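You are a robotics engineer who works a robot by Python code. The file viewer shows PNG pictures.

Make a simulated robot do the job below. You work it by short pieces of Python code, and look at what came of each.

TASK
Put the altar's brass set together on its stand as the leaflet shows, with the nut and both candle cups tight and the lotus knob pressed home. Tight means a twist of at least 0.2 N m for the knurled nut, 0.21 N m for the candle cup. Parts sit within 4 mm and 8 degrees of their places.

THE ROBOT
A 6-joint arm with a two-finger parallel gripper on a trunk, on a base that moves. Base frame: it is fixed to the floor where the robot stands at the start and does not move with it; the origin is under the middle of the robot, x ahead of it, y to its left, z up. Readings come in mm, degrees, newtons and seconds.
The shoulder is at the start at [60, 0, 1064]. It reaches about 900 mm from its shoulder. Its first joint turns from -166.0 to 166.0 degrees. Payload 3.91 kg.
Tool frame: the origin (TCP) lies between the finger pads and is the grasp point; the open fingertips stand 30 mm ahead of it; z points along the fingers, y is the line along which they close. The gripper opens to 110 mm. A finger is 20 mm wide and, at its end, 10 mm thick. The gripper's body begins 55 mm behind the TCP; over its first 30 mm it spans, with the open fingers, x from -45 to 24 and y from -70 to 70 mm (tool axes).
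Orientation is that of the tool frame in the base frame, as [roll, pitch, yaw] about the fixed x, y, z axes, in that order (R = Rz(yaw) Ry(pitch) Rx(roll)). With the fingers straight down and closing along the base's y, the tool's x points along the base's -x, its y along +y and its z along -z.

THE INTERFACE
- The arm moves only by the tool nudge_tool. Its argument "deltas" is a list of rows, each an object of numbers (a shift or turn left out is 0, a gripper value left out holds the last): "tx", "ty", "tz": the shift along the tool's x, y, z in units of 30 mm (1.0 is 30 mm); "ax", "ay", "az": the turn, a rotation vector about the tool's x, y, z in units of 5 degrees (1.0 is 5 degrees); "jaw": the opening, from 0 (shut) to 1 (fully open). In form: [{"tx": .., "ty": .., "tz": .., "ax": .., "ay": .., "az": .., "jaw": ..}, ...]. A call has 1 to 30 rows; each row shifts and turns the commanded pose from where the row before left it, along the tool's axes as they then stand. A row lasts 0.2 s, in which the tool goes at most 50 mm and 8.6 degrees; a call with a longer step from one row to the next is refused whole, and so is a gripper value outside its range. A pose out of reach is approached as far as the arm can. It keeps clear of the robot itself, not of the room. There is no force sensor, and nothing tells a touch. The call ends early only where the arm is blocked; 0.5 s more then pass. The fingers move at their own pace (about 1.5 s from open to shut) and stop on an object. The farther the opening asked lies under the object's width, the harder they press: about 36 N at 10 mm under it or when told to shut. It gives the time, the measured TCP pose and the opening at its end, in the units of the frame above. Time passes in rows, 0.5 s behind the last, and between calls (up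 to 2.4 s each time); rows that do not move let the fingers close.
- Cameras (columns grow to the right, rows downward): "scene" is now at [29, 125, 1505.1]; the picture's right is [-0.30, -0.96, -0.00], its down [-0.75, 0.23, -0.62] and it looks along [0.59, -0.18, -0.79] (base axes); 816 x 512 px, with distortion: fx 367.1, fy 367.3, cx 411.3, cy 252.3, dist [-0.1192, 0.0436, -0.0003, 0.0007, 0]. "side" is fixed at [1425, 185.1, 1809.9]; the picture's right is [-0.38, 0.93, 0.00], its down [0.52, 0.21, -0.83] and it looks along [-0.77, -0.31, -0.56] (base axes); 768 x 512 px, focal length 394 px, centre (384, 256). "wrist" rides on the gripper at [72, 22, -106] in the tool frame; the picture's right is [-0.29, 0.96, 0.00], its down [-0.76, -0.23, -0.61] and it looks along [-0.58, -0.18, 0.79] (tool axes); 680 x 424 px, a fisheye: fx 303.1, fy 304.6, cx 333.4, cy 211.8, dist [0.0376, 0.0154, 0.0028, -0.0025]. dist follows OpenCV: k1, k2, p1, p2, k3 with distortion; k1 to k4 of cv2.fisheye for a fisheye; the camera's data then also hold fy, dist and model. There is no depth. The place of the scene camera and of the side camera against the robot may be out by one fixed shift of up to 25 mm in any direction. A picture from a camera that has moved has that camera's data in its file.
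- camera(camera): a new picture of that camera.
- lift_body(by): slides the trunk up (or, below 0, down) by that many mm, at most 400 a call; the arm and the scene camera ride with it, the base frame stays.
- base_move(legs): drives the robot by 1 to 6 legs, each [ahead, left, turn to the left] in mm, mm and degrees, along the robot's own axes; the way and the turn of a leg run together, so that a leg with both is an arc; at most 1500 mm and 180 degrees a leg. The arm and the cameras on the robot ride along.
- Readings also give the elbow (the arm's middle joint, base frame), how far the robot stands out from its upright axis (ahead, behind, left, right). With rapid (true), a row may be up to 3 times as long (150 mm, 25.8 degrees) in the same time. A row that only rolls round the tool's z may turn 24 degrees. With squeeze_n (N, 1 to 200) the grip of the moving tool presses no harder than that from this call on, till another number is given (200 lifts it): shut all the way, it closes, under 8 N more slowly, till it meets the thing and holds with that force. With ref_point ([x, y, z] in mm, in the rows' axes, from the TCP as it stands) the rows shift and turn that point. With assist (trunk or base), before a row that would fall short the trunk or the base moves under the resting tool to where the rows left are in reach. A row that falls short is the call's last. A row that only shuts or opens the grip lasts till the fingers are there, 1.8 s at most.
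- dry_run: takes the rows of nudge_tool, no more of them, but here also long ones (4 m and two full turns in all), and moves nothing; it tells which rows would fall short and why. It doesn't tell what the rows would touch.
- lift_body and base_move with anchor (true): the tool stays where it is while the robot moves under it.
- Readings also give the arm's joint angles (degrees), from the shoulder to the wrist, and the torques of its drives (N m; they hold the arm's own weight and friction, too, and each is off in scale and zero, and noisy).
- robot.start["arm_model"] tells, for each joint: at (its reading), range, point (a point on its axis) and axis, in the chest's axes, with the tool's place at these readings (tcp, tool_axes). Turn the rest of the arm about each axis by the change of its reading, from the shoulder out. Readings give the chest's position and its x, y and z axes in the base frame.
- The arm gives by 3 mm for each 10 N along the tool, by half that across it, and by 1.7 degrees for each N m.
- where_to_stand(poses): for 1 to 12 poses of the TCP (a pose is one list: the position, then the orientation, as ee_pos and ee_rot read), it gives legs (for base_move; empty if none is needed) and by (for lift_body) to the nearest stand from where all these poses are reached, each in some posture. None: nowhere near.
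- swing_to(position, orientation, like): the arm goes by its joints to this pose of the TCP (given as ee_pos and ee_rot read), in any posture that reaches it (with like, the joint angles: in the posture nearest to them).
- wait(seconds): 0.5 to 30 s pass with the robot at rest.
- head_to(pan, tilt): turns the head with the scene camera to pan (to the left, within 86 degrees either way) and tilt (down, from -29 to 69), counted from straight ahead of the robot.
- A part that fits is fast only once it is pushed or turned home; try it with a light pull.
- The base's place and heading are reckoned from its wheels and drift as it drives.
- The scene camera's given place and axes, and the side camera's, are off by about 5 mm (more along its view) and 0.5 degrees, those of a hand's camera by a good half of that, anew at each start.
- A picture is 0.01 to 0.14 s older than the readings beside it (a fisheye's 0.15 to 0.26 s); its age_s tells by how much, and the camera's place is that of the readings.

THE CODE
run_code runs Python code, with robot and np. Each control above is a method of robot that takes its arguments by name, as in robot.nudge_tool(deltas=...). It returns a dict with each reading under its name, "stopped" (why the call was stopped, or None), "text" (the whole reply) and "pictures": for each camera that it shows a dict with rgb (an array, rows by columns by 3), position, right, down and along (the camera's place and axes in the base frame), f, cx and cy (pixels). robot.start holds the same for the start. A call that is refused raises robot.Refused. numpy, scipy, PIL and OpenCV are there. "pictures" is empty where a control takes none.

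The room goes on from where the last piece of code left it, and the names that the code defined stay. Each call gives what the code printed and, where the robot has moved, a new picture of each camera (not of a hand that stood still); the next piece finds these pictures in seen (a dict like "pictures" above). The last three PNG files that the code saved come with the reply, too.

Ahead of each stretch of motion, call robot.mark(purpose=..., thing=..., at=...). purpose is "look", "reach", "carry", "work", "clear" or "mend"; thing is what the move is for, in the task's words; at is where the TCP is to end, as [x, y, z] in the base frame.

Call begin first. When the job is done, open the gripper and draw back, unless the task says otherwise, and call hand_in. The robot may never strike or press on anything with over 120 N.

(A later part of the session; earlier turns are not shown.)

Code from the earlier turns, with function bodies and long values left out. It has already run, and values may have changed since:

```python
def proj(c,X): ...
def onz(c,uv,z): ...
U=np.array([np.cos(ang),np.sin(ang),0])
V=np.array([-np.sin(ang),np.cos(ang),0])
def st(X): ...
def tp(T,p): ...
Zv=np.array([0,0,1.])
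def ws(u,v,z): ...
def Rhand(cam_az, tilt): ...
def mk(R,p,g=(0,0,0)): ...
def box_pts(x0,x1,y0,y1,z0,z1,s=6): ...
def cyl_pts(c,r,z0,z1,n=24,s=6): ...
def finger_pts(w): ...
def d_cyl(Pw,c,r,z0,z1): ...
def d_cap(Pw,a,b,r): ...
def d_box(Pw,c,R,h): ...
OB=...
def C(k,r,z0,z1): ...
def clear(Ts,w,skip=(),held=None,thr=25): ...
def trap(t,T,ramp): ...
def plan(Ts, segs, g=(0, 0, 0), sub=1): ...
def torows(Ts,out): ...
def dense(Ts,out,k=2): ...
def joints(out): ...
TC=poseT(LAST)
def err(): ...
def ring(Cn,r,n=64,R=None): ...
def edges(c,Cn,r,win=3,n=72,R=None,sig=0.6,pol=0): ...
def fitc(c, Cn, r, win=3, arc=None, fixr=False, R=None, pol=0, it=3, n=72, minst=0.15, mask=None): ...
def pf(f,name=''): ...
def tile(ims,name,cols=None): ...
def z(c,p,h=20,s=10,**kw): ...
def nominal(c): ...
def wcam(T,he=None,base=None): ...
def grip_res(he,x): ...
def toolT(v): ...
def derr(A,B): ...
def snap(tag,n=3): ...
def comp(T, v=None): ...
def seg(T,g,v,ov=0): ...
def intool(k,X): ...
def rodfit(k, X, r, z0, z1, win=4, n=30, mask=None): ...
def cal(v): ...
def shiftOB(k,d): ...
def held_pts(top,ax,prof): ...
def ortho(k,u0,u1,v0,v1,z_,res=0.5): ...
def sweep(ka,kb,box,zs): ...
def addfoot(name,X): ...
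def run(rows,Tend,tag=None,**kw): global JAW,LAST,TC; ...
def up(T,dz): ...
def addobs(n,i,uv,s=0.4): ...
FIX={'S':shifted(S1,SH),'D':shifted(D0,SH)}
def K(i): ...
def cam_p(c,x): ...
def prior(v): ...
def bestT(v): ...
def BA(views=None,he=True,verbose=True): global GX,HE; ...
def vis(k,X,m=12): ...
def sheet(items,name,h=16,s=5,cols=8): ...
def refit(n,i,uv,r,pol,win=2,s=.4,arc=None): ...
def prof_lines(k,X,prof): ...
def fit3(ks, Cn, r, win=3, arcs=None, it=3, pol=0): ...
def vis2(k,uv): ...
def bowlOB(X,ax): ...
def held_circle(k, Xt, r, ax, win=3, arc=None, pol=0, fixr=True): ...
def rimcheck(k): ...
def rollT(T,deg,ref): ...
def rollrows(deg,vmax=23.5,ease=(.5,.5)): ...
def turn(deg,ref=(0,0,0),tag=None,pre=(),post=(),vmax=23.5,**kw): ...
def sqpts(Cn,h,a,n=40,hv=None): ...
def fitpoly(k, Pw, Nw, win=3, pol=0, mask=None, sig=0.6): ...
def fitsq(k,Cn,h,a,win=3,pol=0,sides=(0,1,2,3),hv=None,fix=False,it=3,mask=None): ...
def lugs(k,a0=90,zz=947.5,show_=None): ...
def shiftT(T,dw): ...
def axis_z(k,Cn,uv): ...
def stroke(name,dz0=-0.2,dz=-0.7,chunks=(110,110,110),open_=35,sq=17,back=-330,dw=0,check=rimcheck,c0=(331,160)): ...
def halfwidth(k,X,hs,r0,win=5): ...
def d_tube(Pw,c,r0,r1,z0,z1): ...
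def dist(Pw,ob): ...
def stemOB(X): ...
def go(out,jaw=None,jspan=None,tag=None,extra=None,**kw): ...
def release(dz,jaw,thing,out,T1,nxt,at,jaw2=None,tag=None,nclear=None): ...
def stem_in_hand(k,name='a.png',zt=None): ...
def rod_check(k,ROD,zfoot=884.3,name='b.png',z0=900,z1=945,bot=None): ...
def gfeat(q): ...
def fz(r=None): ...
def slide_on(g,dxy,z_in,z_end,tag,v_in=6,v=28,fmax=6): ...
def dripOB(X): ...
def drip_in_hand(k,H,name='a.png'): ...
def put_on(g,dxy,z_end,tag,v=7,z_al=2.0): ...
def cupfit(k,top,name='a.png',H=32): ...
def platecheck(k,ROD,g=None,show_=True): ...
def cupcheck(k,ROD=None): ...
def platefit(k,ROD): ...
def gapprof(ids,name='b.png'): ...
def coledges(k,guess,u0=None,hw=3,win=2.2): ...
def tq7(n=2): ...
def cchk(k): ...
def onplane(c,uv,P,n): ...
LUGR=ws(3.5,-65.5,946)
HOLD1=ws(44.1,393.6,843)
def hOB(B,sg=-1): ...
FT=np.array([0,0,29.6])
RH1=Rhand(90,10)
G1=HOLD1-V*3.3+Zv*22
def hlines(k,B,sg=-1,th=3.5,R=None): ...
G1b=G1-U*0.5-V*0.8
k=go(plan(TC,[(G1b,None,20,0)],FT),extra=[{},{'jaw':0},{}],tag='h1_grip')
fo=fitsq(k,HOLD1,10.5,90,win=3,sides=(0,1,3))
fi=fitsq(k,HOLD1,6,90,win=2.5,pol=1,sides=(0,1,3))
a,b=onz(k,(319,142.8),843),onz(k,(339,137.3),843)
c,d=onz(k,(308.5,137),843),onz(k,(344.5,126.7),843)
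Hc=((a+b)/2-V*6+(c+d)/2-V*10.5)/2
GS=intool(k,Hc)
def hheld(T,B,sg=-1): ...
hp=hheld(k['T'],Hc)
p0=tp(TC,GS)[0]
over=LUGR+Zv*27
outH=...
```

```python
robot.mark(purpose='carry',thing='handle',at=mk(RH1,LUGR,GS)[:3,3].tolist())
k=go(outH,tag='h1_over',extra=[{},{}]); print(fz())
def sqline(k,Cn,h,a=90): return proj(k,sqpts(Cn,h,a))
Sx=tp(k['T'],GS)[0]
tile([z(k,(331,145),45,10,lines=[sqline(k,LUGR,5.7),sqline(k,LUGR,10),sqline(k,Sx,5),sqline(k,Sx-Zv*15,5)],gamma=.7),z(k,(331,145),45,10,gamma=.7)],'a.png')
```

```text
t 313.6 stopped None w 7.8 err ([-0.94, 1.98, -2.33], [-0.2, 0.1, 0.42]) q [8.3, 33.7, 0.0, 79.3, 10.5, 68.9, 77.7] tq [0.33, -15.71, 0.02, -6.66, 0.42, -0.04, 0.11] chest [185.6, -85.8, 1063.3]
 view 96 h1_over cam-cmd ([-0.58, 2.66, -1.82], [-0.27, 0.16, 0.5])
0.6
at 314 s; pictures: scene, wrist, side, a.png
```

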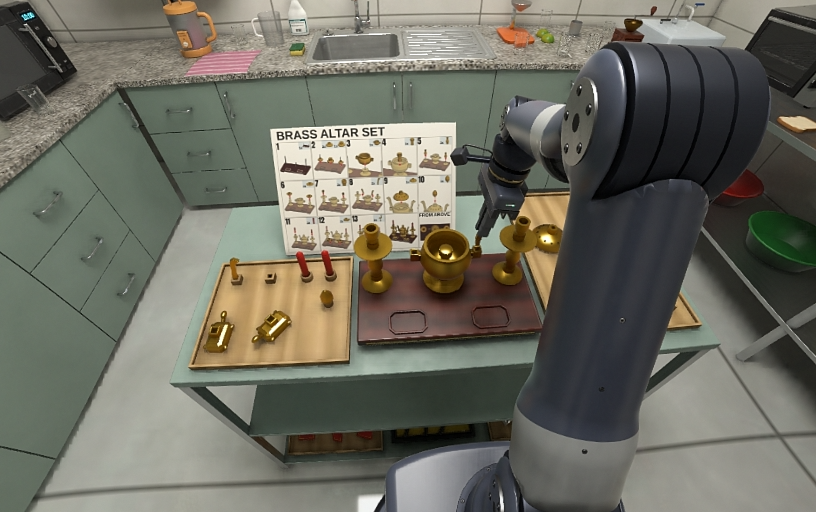

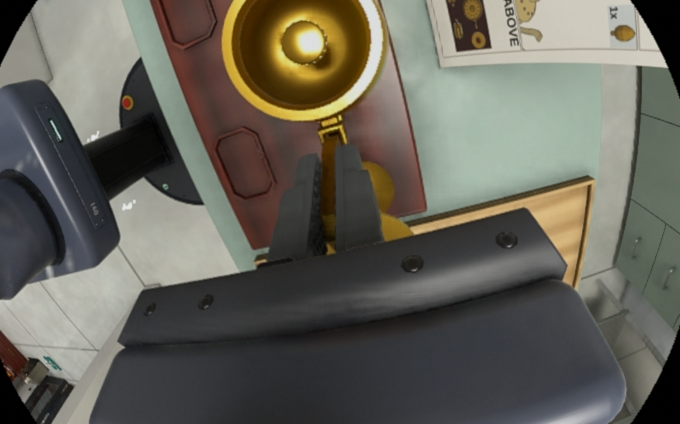

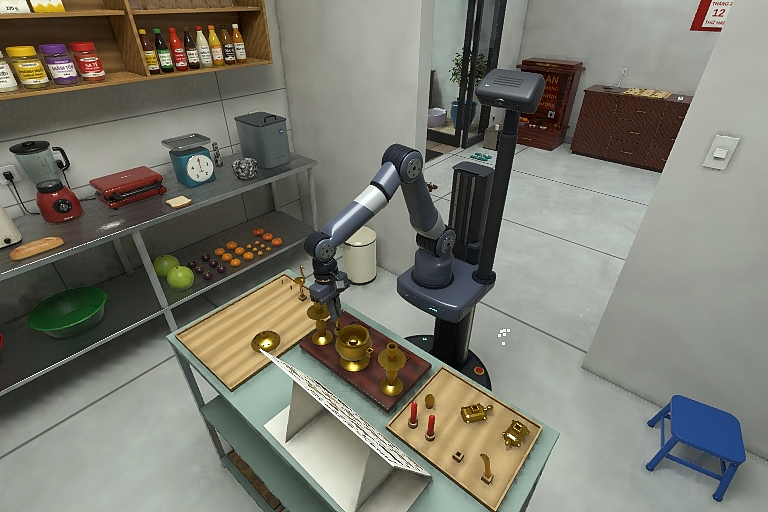

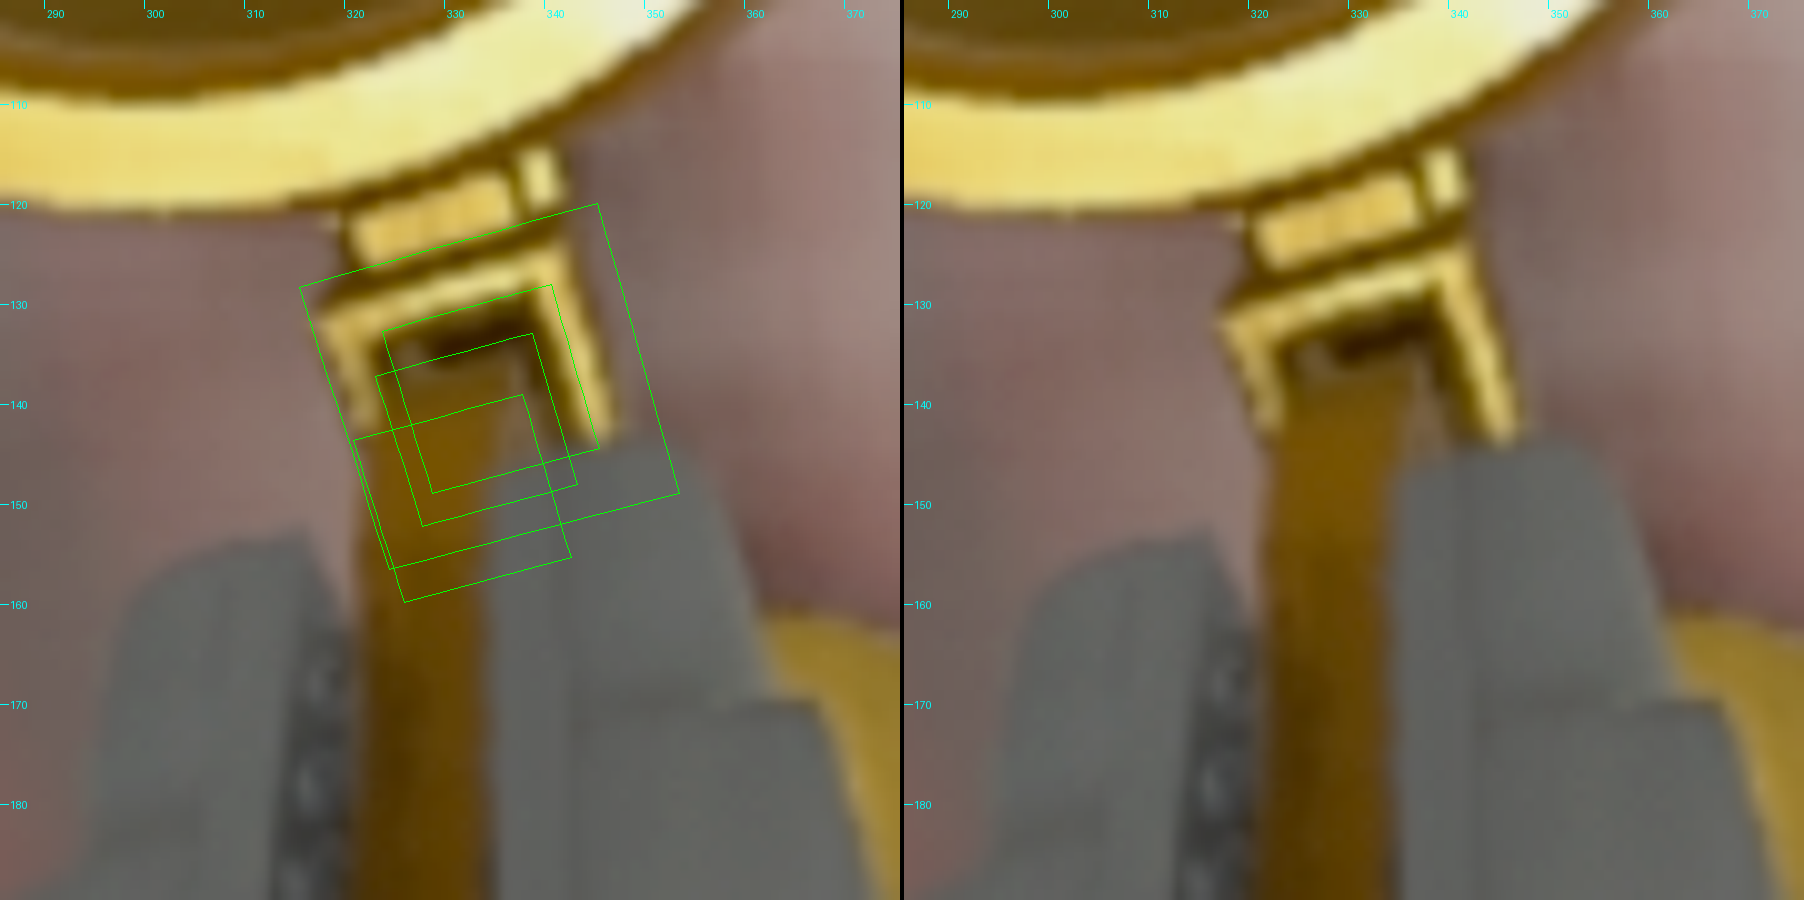

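```python
fi=fitsq(k,LUGR,5.5,90,win=2.0,pol=1,sides=(0,1,3),mask=lambda p:p[:,1]<143); fo=fitsq(k,LUGR,8,90,win=2.0,pol=-1,sides=(0,1,3),mask=lambda p:p[:,1]<143)
for f in (fi,fo): print(st(f['C']),round(f['r'],2),round(f['a'],1),round(f['mad'],2),f['n'],intool(k,f['C']).round(2))
print('tenon st',st(Sx),'derr',derr(k['T'],TC))
rimcheck(k)
tile([z(k,(331,138),18,25,lines=[fi['line'],fo['line'],sqline(k,Sx-Zv*13.5,4.5),sqline(k,Sx,4.5)],gamma=.5),z(k,(331,138),18,25,gamma=.5)],'a.png')
sc=robot.camera(camera='scene')['pictures']['scene']; sd=robot.camera(camera='side')['pictures']['side']
tile([z(dict(FIX['S'],rgb=sc['rgb']),(481,238),28,15,gamma=.7),z(dict(FIX['D'],rgb=sd['rgb']),(336,320),28,15,gamma=.7)],'b.png')
```

```text
[  2.44 -65.65 946.  ] 6.01 92.1 0.04 23 [-6.37 -0.95 77.35]
[  2.41 -65.41 946.  ] 7.97 90.4 0.06 22 [-6.13 -0.98 77.39]
tenon st [  3.3  -65.07 972.44] derr ([-0.03, 0.64, -0.53], [-0.23, 0.13, 0.46])
rim in tool [59.67 -0.56 72.01] world [  2.36  -1.47 962.46] mad 0.07 23
at 314 s; pictures: a.png, b.png
```

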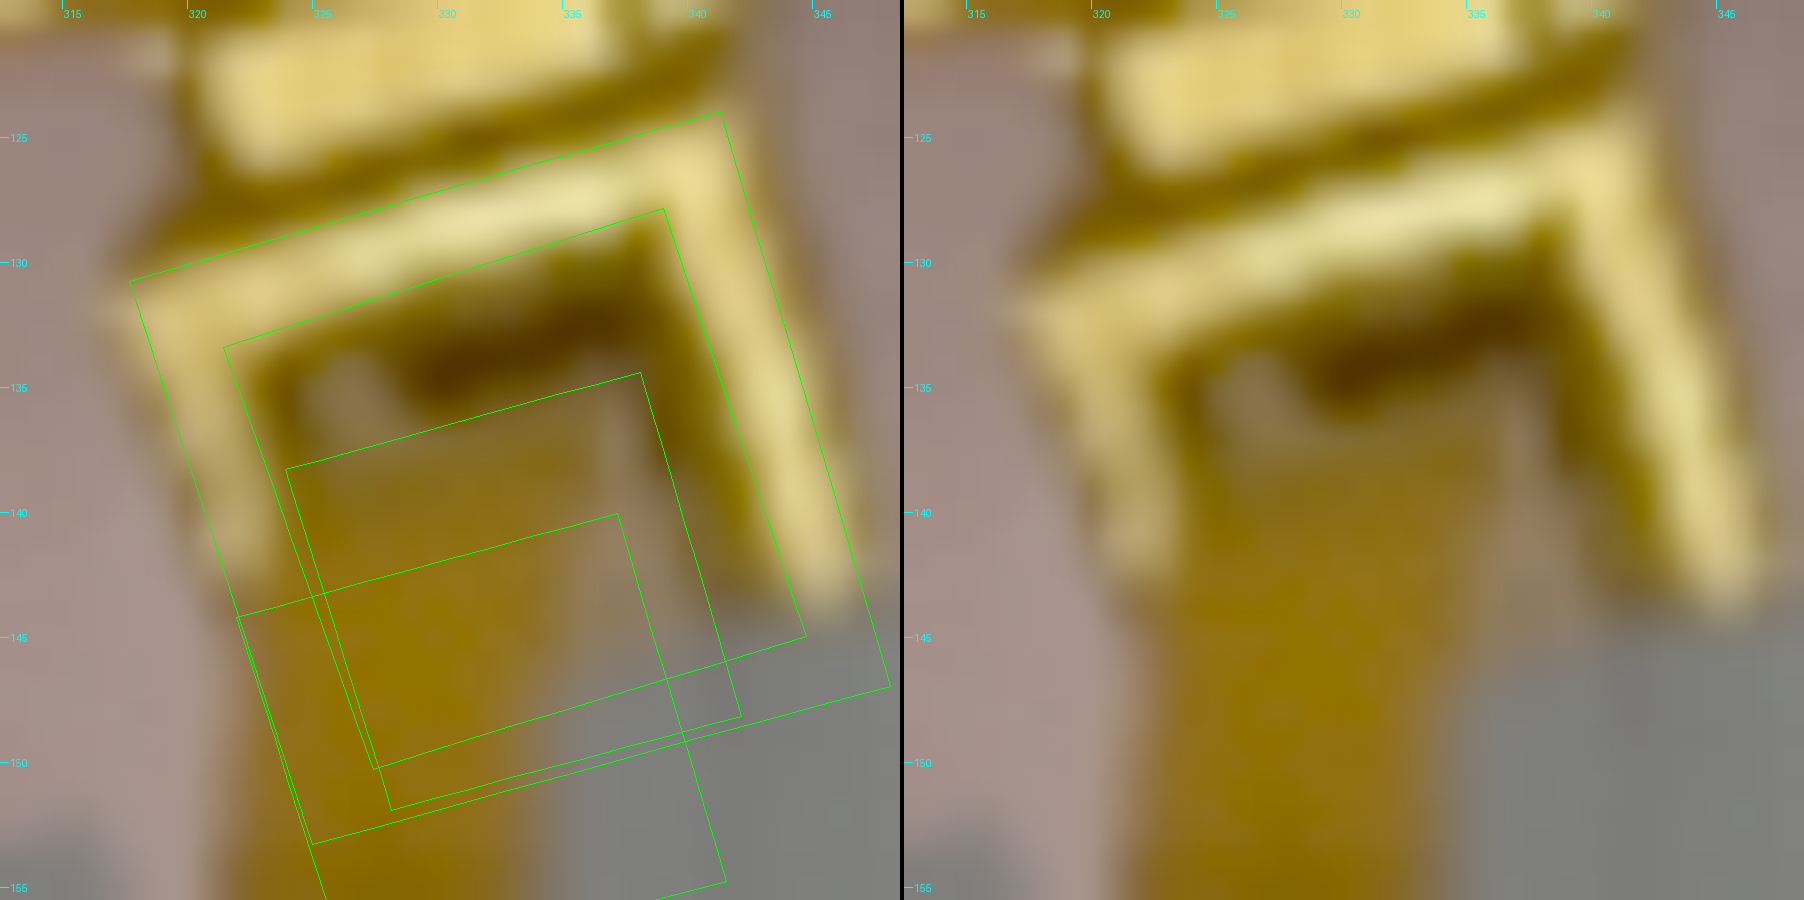

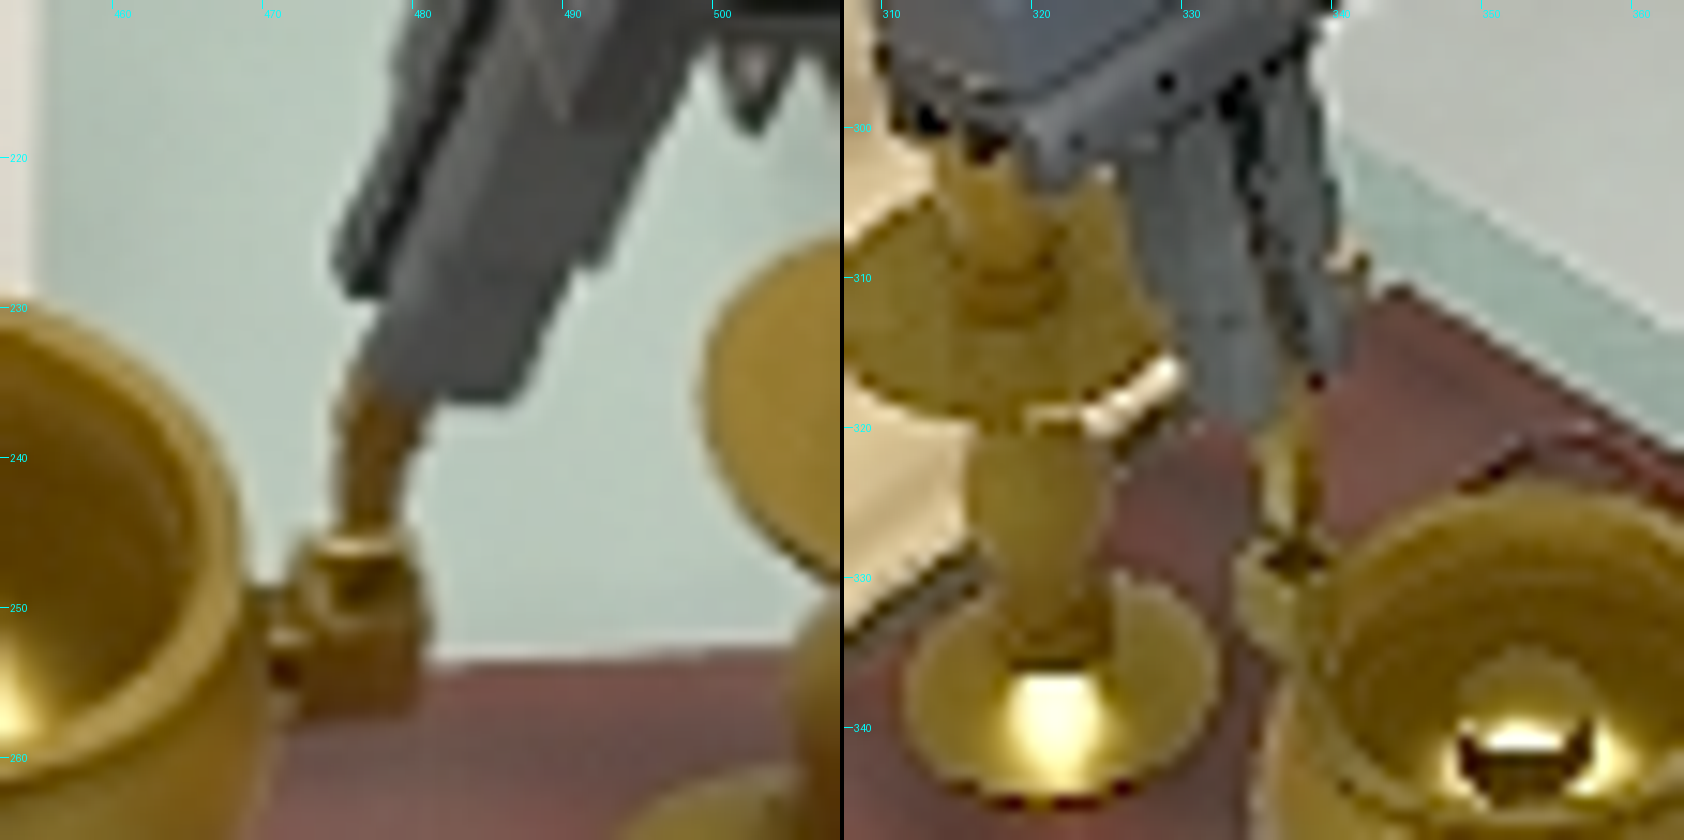

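```python
def insert(g,dxy,z_in,z_end,tag,v_in=6,v=5,fmax=6,z_al=1.5):
    p=tp(TC,g)[0]+dxy; p0=p*[1,1,0]; f0=fz()
    go(plan(TC,[(p-Zv*z_al,None,4,0),(p0+Zv*z_in,None,v_in,0.9)],g),extra=[]); print('Fz',f0,fz())
    if fz()-f0>fmax: print('JAM'); return snap(tag+'_jam')
    k=go(plan(TC,[(p0+Zv*z_end,None,v,0)],g),tag=tag); print('Fz',fz()); return k
k=insert(GS,-U*0.85-V*0.2,946+11,946+0.5,'h1_in')
def hview(k,LUG):
    fo=fitsq(k,LUG,8,90,win=2.5,pol=-1,sides=(0,1,3) if st(LUG)[1]<0 else (2,1,3),mask=lambda p:p[:,1]<146); print('lug',st(fo['C']),round(fo['r'],2),round(fo['a'],1),round(fo['mad'],2),fo['n'],intool(k,fo['C']).round(2),'GS',GS.round(2))
    sc=robot.camera(camera='scene')['pictures']['scene']; sd=robot.camera(camera='side')['pictures']['side']
    S_=dict(FIX['S'],rgb=sc['rgb']); D_=dict(FIX['D'],rgb=sd['rgb'])
    tile([z(k,(331,145),30,10,lines=[fo['line']],gamma=.6),z(S_,(481,243) if st(LUG)[1]<0 else (414,247),30,10,gamma=.7),z(D_,(336,322) if st(LUG)[1]<0 else (370,345),30,10,gamma=.7)],'a.png')
hview(k,LUGR); rimcheck(k)
```

```text
t 315.1 stopped None w 7.8 err ([-1.45, 1.53, -0.33], [-0.2, 0.1, 0.32]) q [8.2, 34.7, 0.0, 80.5, 10.5, 66.7, 77.4] tq [-0.78, -14.97, -0.03, -5.84, 0.68, 0.05, 0.15] chest [185.4, -85.9, 1063.4]
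Fz 0.6 2.5
t 316.5 stopped None w 7.8 err ([-2.05, 1.44, -2.03], [-0.5, 0.19, 0.53]) q [8.2, 35.5, 0.0, 81.3, 10.4, 65.1, 77.1] tq [-0.95, -15.48, -0.13, -5.98, 1.24, 0.21, 0.04] chest [185.5, -86.1, 1063.4]
 view 97 h1_in cam-cmd ([-0.02, 1.63, -0.52], [-0.58, 0.17, 0.45])
Fz 1.7
lug [  2.72 -65.12 946.  ] 8.0 90.4 0.06 16 [-0.6   0.3  51.77] GS [-1.32 -0.15 51.38]
rim in tool [64.95  0.62 45.95] world [  2.55  -1.42 962.51] mad 0.06 20
at 317 s; pictures: scene, wrist, side, a.png
```

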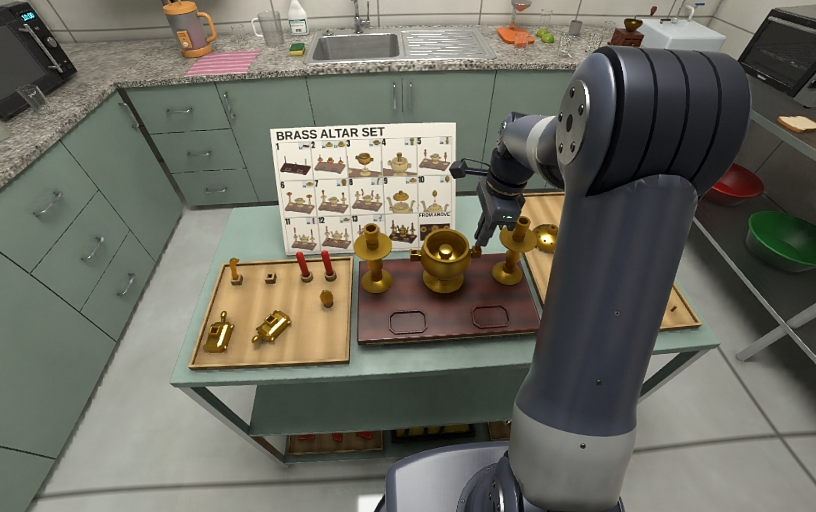

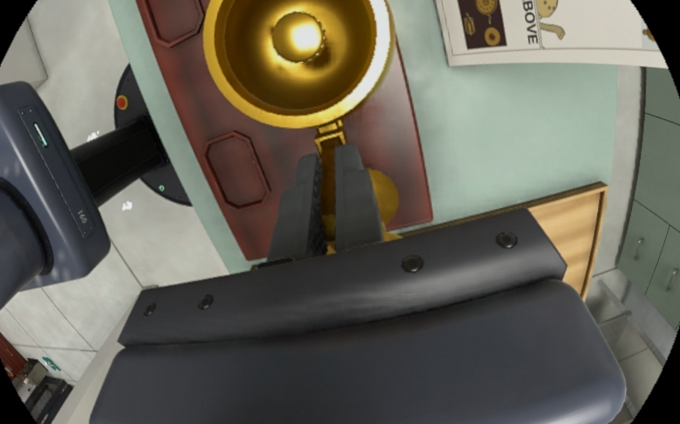

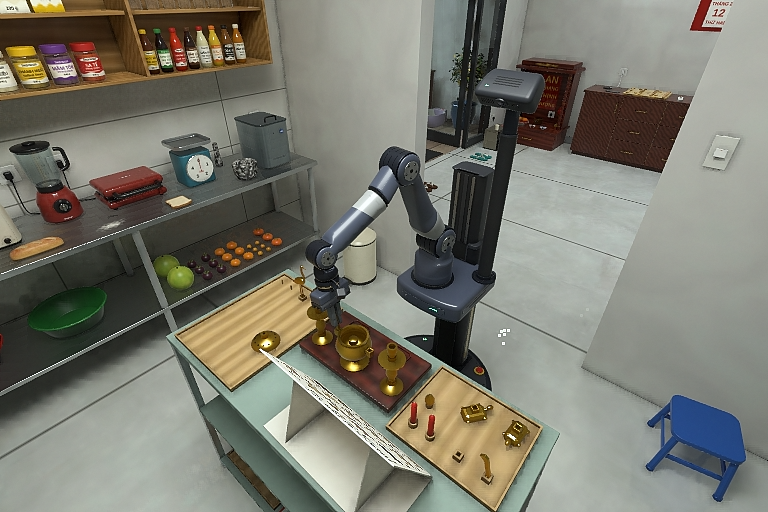

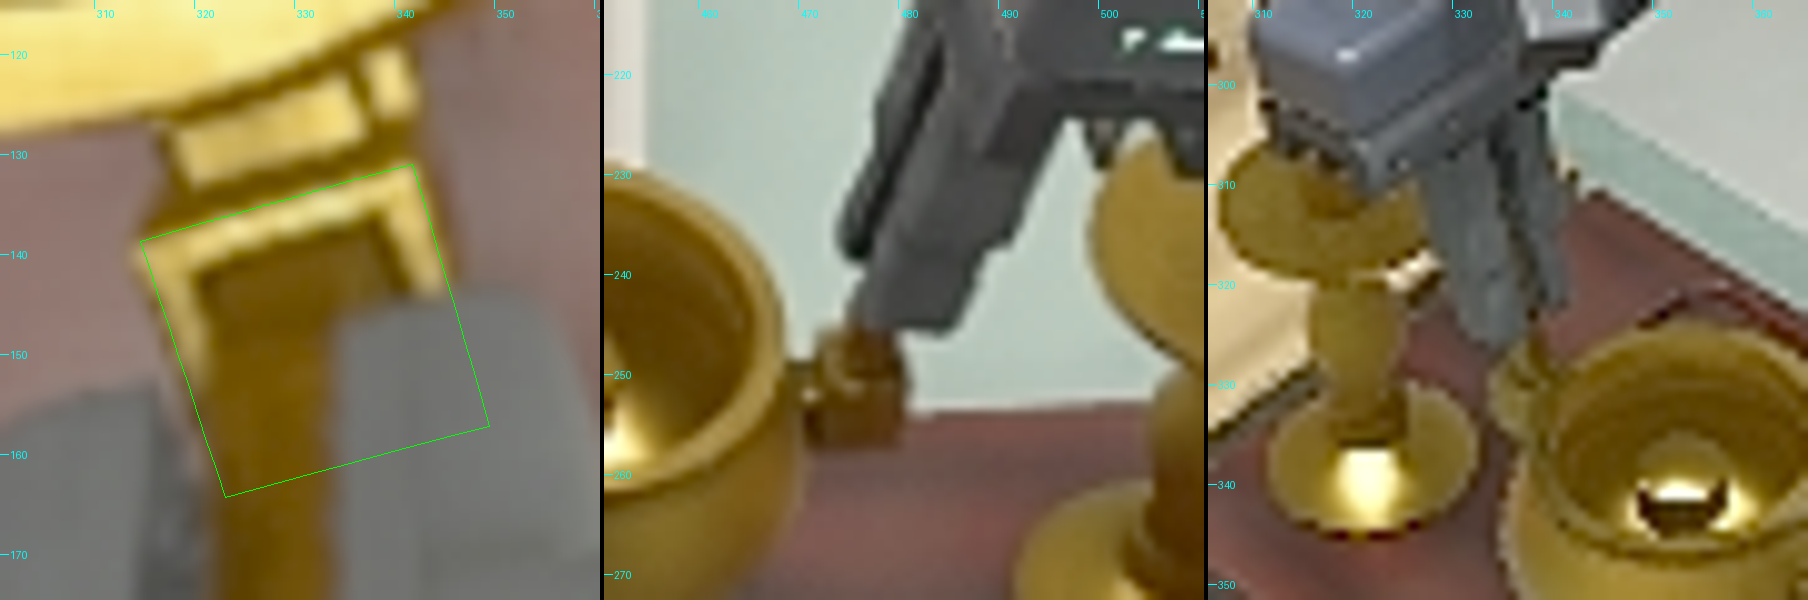

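```python
T1=shiftT(TC,-Zv*3.0-V*0.7)
k=run(torows(TC,[T1])+[{}],T1,'h1_seat'); print(fz(),st(tp(TC,GS)[0])); hview(k,LUGR); rimcheck(k)
```

```text
t 317.0 stopped None w 7.8 err ([-1.49, 1.06, -0.63], [-0.2, -0.0, 0.5]) q [8.4, 35.7, 0.0, 81.4, 10.7, 64.8, 76.8] tq [0.17, -15.15, -0.03, -5.55, 0.75, 0.06, 0.11] chest [185.5, -85.9, 1063.4]
 view 98 h1_seat cam-cmd ([-1.11, 1.48, 0.69], [-0.32, 0.06, 0.48])
2.4 [  2.65 -66.4  943.5 ]
lug [  2.97 -65.59 946.  ] 7.99 90.5 0.06 15 [-0.1   0.53 49.45] GS [-1.32 -0.15 51.38]
rim in tool [65.55  0.77 44.57] world [  2.66  -1.71 961.92] mad 0.05 20
at 317 s; pictures: scene, wrist, side, a.png
```

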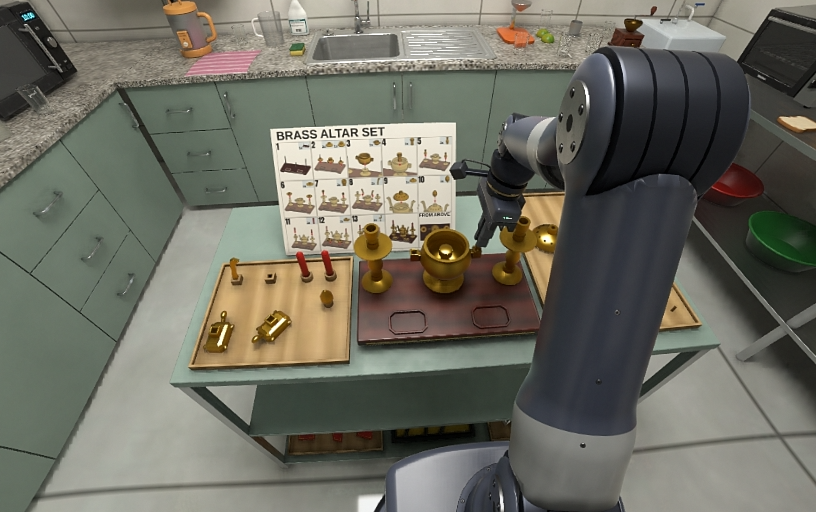

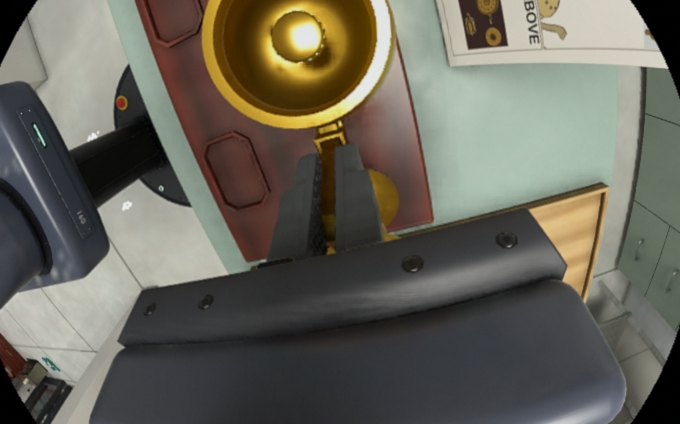

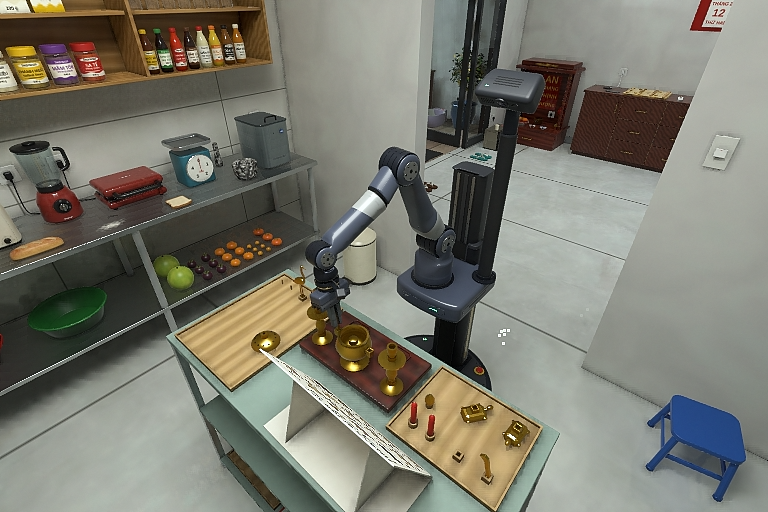

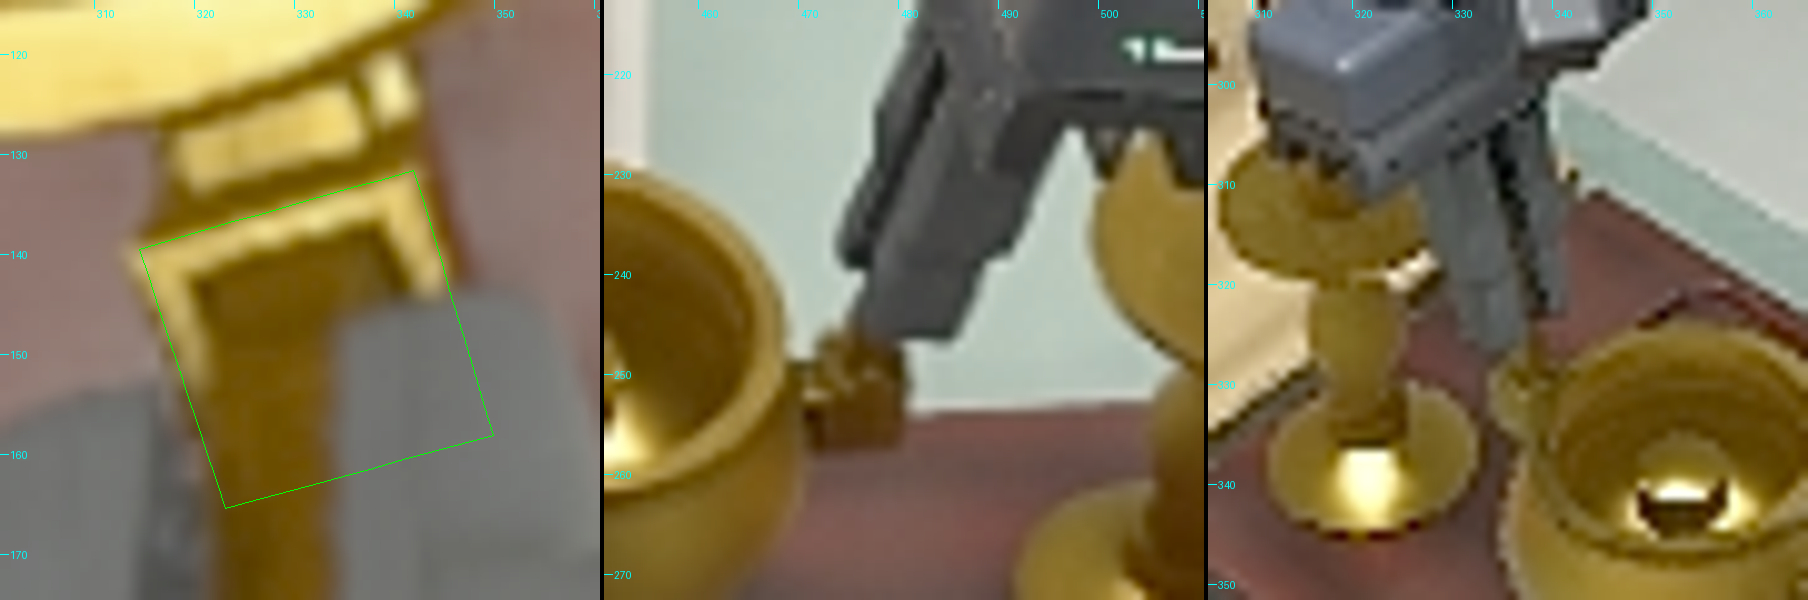

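```python
T1=shiftT(TC,-Zv*2.5)
k=run(torows(TC,[T1])+[{}],T1,'h1_seat2'); print(fz(),st(tp(TC,GS)[0])); hview(k,LUGR); rimcheck(k)
```

```text
t 317.5 stopped None w 7.8 err ([-1.59, 1.03, 1.87], [-0.1, -0.1, 0.48]) q [8.5, 35.8, 0.0, 81.5, 10.8, 64.7, 76.6] tq [0.41, -11.33, -0.09, -3.82, 0.46, -0.12, 0.04] chest [185.2, -85.7, 1063.5]
 view 99 h1_seat2 cam-cmd ([-1.65, 3.21, 3.24], [-0.23, 0.14, 0.48])
10.6 [  2.65 -66.4  941.  ]
lug [  2.16 -64.66 946.  ] 8.0 90.3 0.07 15 [-0.4   0.36 49.95] GS [-1.32 -0.15 51.38]
rim in tool [65.93  0.81 44.25] world [  2.07  -0.28 962.95] mad 0.10 19
at 318 s; pictures: scene, wrist, side, a.png
```

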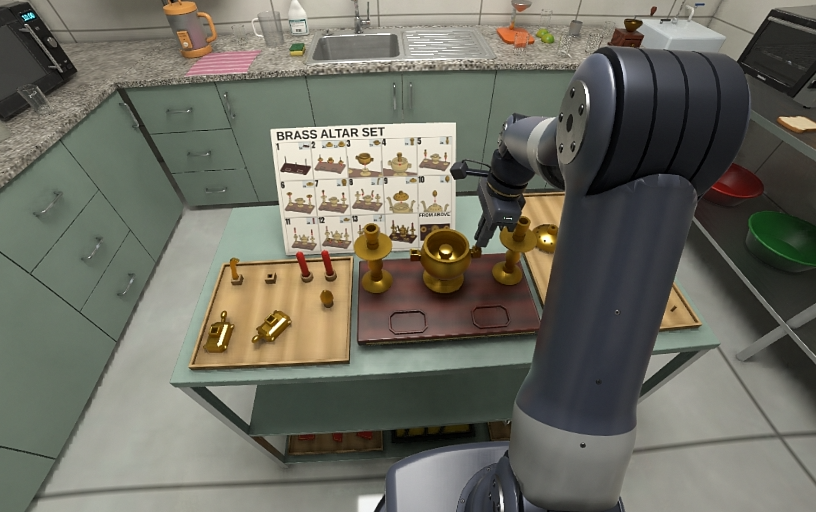

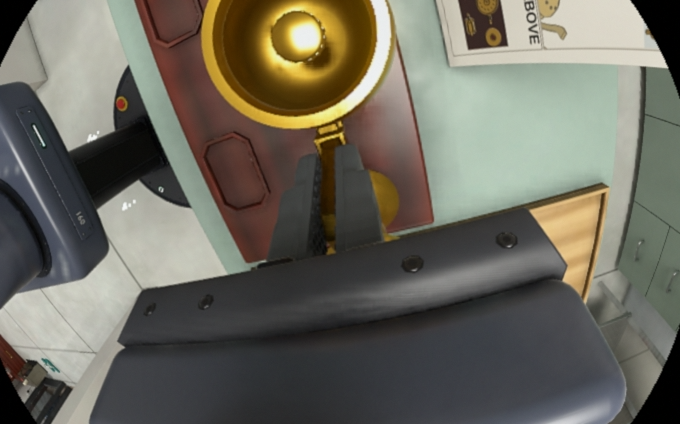

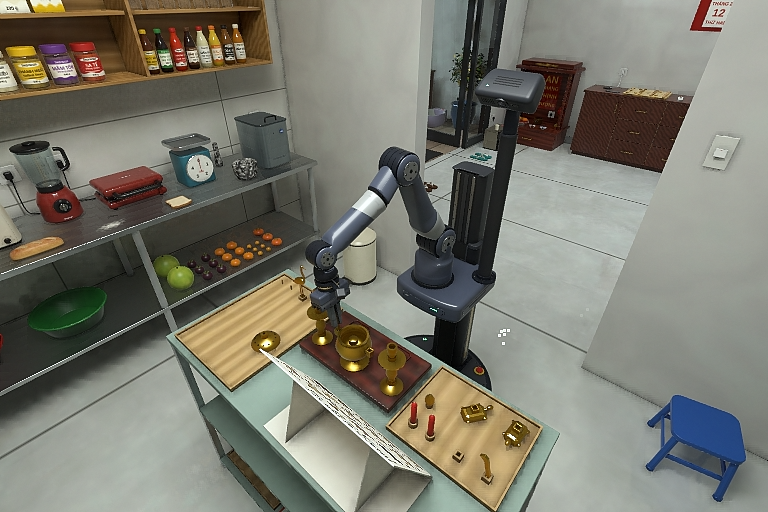

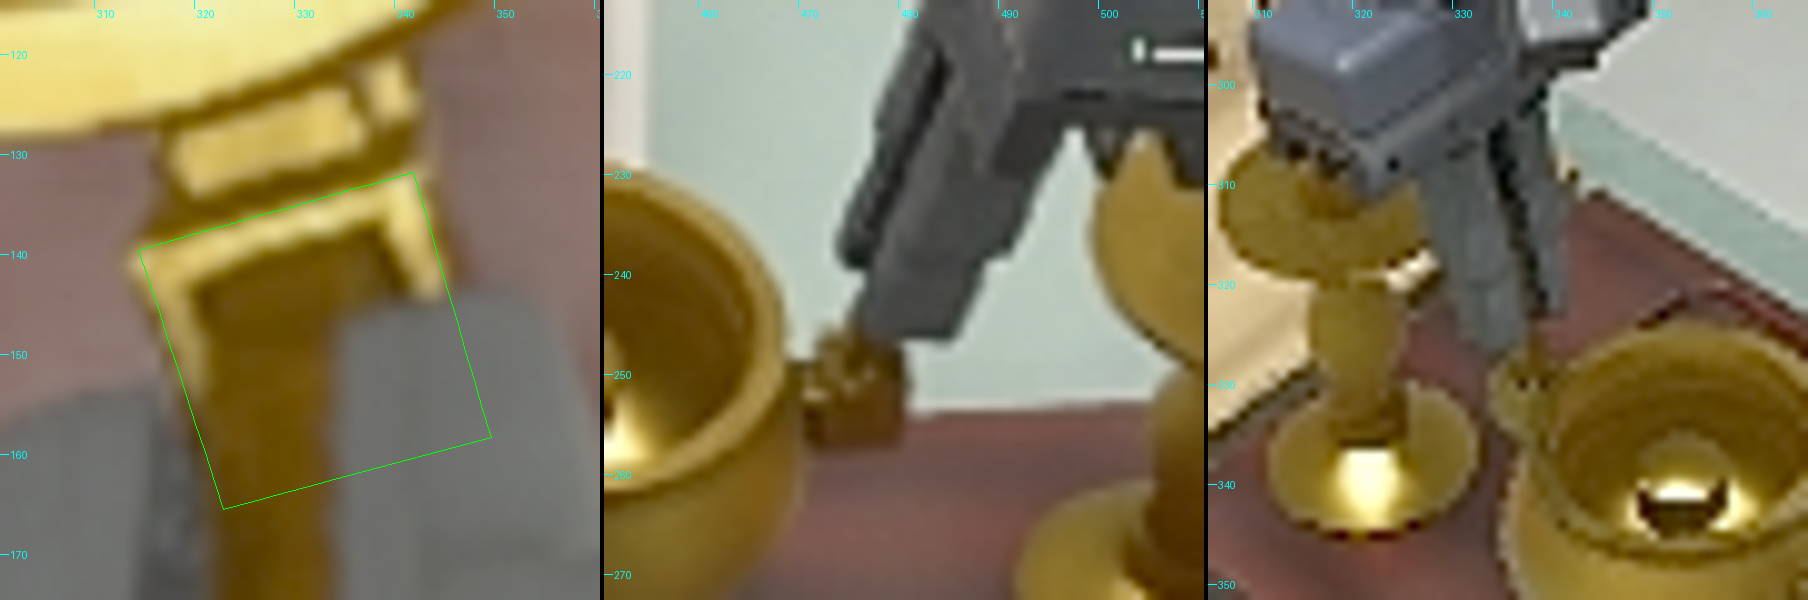

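```python
OB['hR']=hOB(LUGR-Zv*1.8,-1)
T1=up(TC,2.8); p0=tp(T1,FT)[0]
HOLD2=ws(43.2,472.8,843)
RH2=Rhand(90,16); G2=HOLD2-V*3.3+Zv*22
pre=G2-RH2[:,2]*56
b=p0-T1[:3,2]*73
outH=plan(T1,[(b,None,26,0),(pre*[1,1,0]+Zv*b[2],RH2,44,1.4),(pre,None,32,4.6)],FT)
c=clear(dense(T1,outH,3),24,thr=22); print(len(outH),c); print(joints(outH))
for T in outH: print(st(tp(T,FT)[0]))
print(robot.dry_run(deltas=torows(TC,[T1]+outH))['text'][:300])
```

```text
21 {('fing', 'bowlC'): (14.8, 0), ('fing', 'hR'): (5.8, 0), ('fing', 'cupL'): (15.3, 32), ('fing', 'h2'): (10.1, 62)}
('qmin', array([-39.83,  30.86,   0.  ,  22.08,  10.3 ,  65.53,  76.96]), 'qmax', array([  9.88,  71.75,   0.  ,  80.81,  12.87,  79.25, 128.45]), 'end', array([-39.83,  71.75,   0.  ,  23.62,  12.64,  74.49, 127.87]), 'step', array([4.84, 6.47, 0.  , 8.08, 0.55, 3.48, 4.65]))
[  2.8  -69.72 970.23]
[  2.8  -72.23 984.47]
[   2.8   -76.28 1007.4 ]
[   2.8   -79.65 1026.51]
[   3.35  -74.13 1036.13]
[   5.12  -50.89 1037.37]
[   8.04  -12.14 1037.37]
[  11.23   30.11 1037.37]
[  14.41   72.35 1037.37]
[  17.6   114.6  1037.37]
[  20.78  156.85 1037.37]
[  23.97  199.09 1037.37]
[  27.16  241.34 1037.37]
[  30.34  283.58 1037.37]
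[  33.53  325.83 1036.2 ]
[  36.71  368.08 1025.  ]
[  39.86  409.76 1001.94]
[ 42.11 439.59 971.27]
[ 43.13 453.16 942.56]
[ 43.2  454.06 924.76]
[ 43.2  454.06 918.83]
every row is in reach
at 318 s; pictures: scene, wrist, side
```

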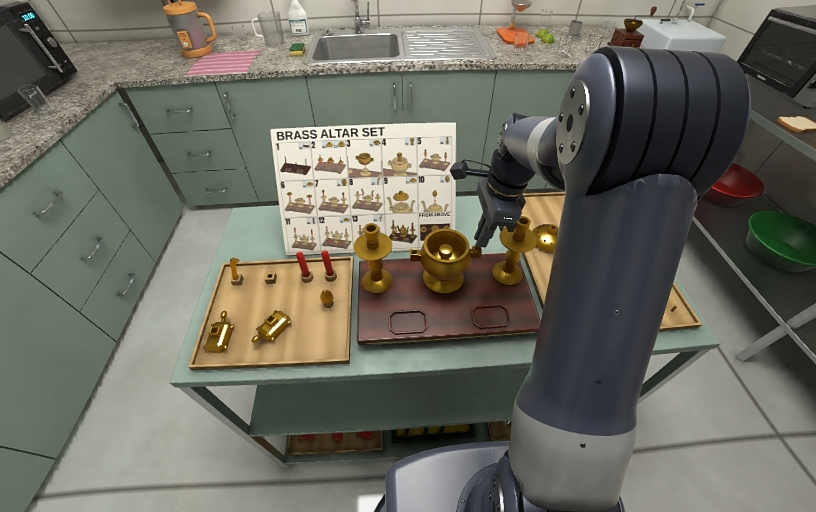

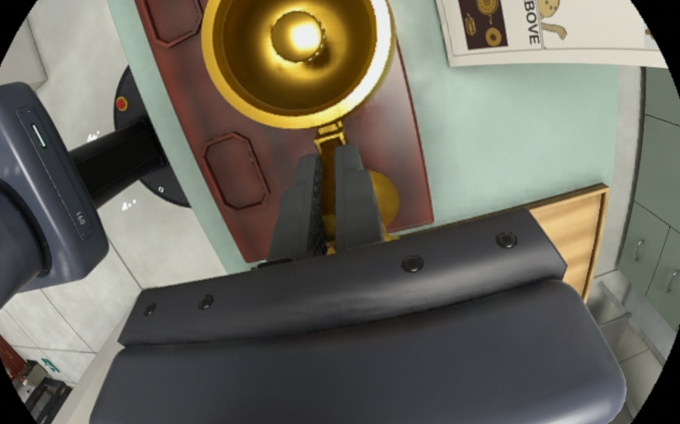

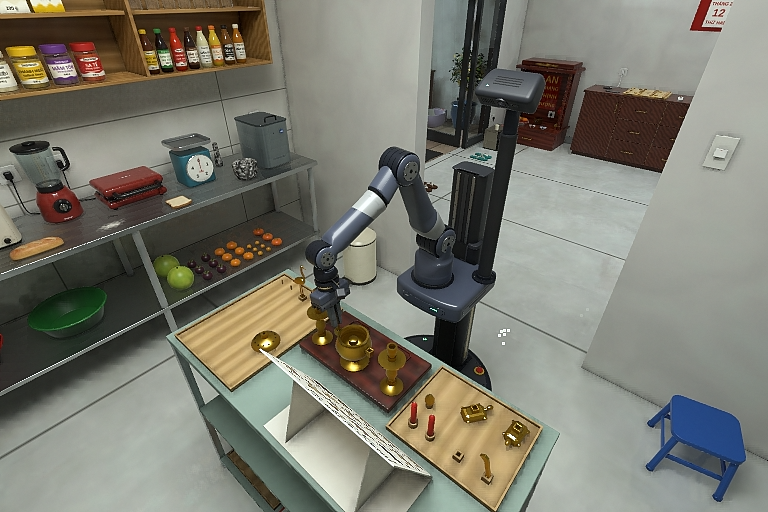

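```python
k=release(2.8,24,'handle',outH,T1,'handle',mk(RH2,G2,FT)[:3,3],tag='h2_pre')
fo=fitsq(k,HOLD2,10.5,90,win=3,sides=(0,1,3)); fi=fitsq(k,HOLD2,6,90,win=2.5,pol=1,sides=(0,1,3))
for f in (fo,fi): print(st(f['C']),f['r'],f['a'],f['mad'],intool(k,f['C']))
print(derr(k['T'],TC))
tile([z(k,proj(k,HOLD2+Zv*30)[0],60,8,lines=[fo['line'],fi['line']]+hlines(k,fi['C'],th=4),gamma=.7),z(k,proj(k,HOLD2+Zv*30)[0],60,8,gamma=.7)],'a.png')
```

```text
t 318.4 stopped None w 23.8 err ([-1.87, 1.57, -2.53], [-0.1, -0.0, 0.5]) q [8.4, 35.7, 0.0, 81.6, 10.8, 64.6, 76.6] tq [0.84, -15.65, 0.06, -6.88, 0.41, 0.06, 0.07] chest [185.6, -85.8, 1063.3]
t 323.7 stopped None w 23.8 err ([-3.36, 2.66, -1.58], [-0.4, 0.19, 0.35]) q [-40.2, 71.5, 0.0, 24.3, 12.5, 74.4, 127.7] tq [0.97, -24.96, 0.08, -7.61, 0.51, -0.29, 0.07] chest [185.6, -83.7, 1063.5]
 view 100 h2_pre cam-cmd ([-2.81, 3.57, -0.08], [-0.52, 0.21, 0.44])
[ 43.61 473.7  843.  ] 9.051151609709956 89.6048079766213 0.08061816019907654 [ -3.33   3.34 107.38]
[ 43.08 472.68 843.  ] 5.9905694048041935 87.6964133108034 0.05978387607554603 [ -4.31   2.8  107.11]
([-2.39, 2.21, 0.07], [-0.46, 0.2, 0.4])
at 324 s; pictures: scene, wrist, side, a.png
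```

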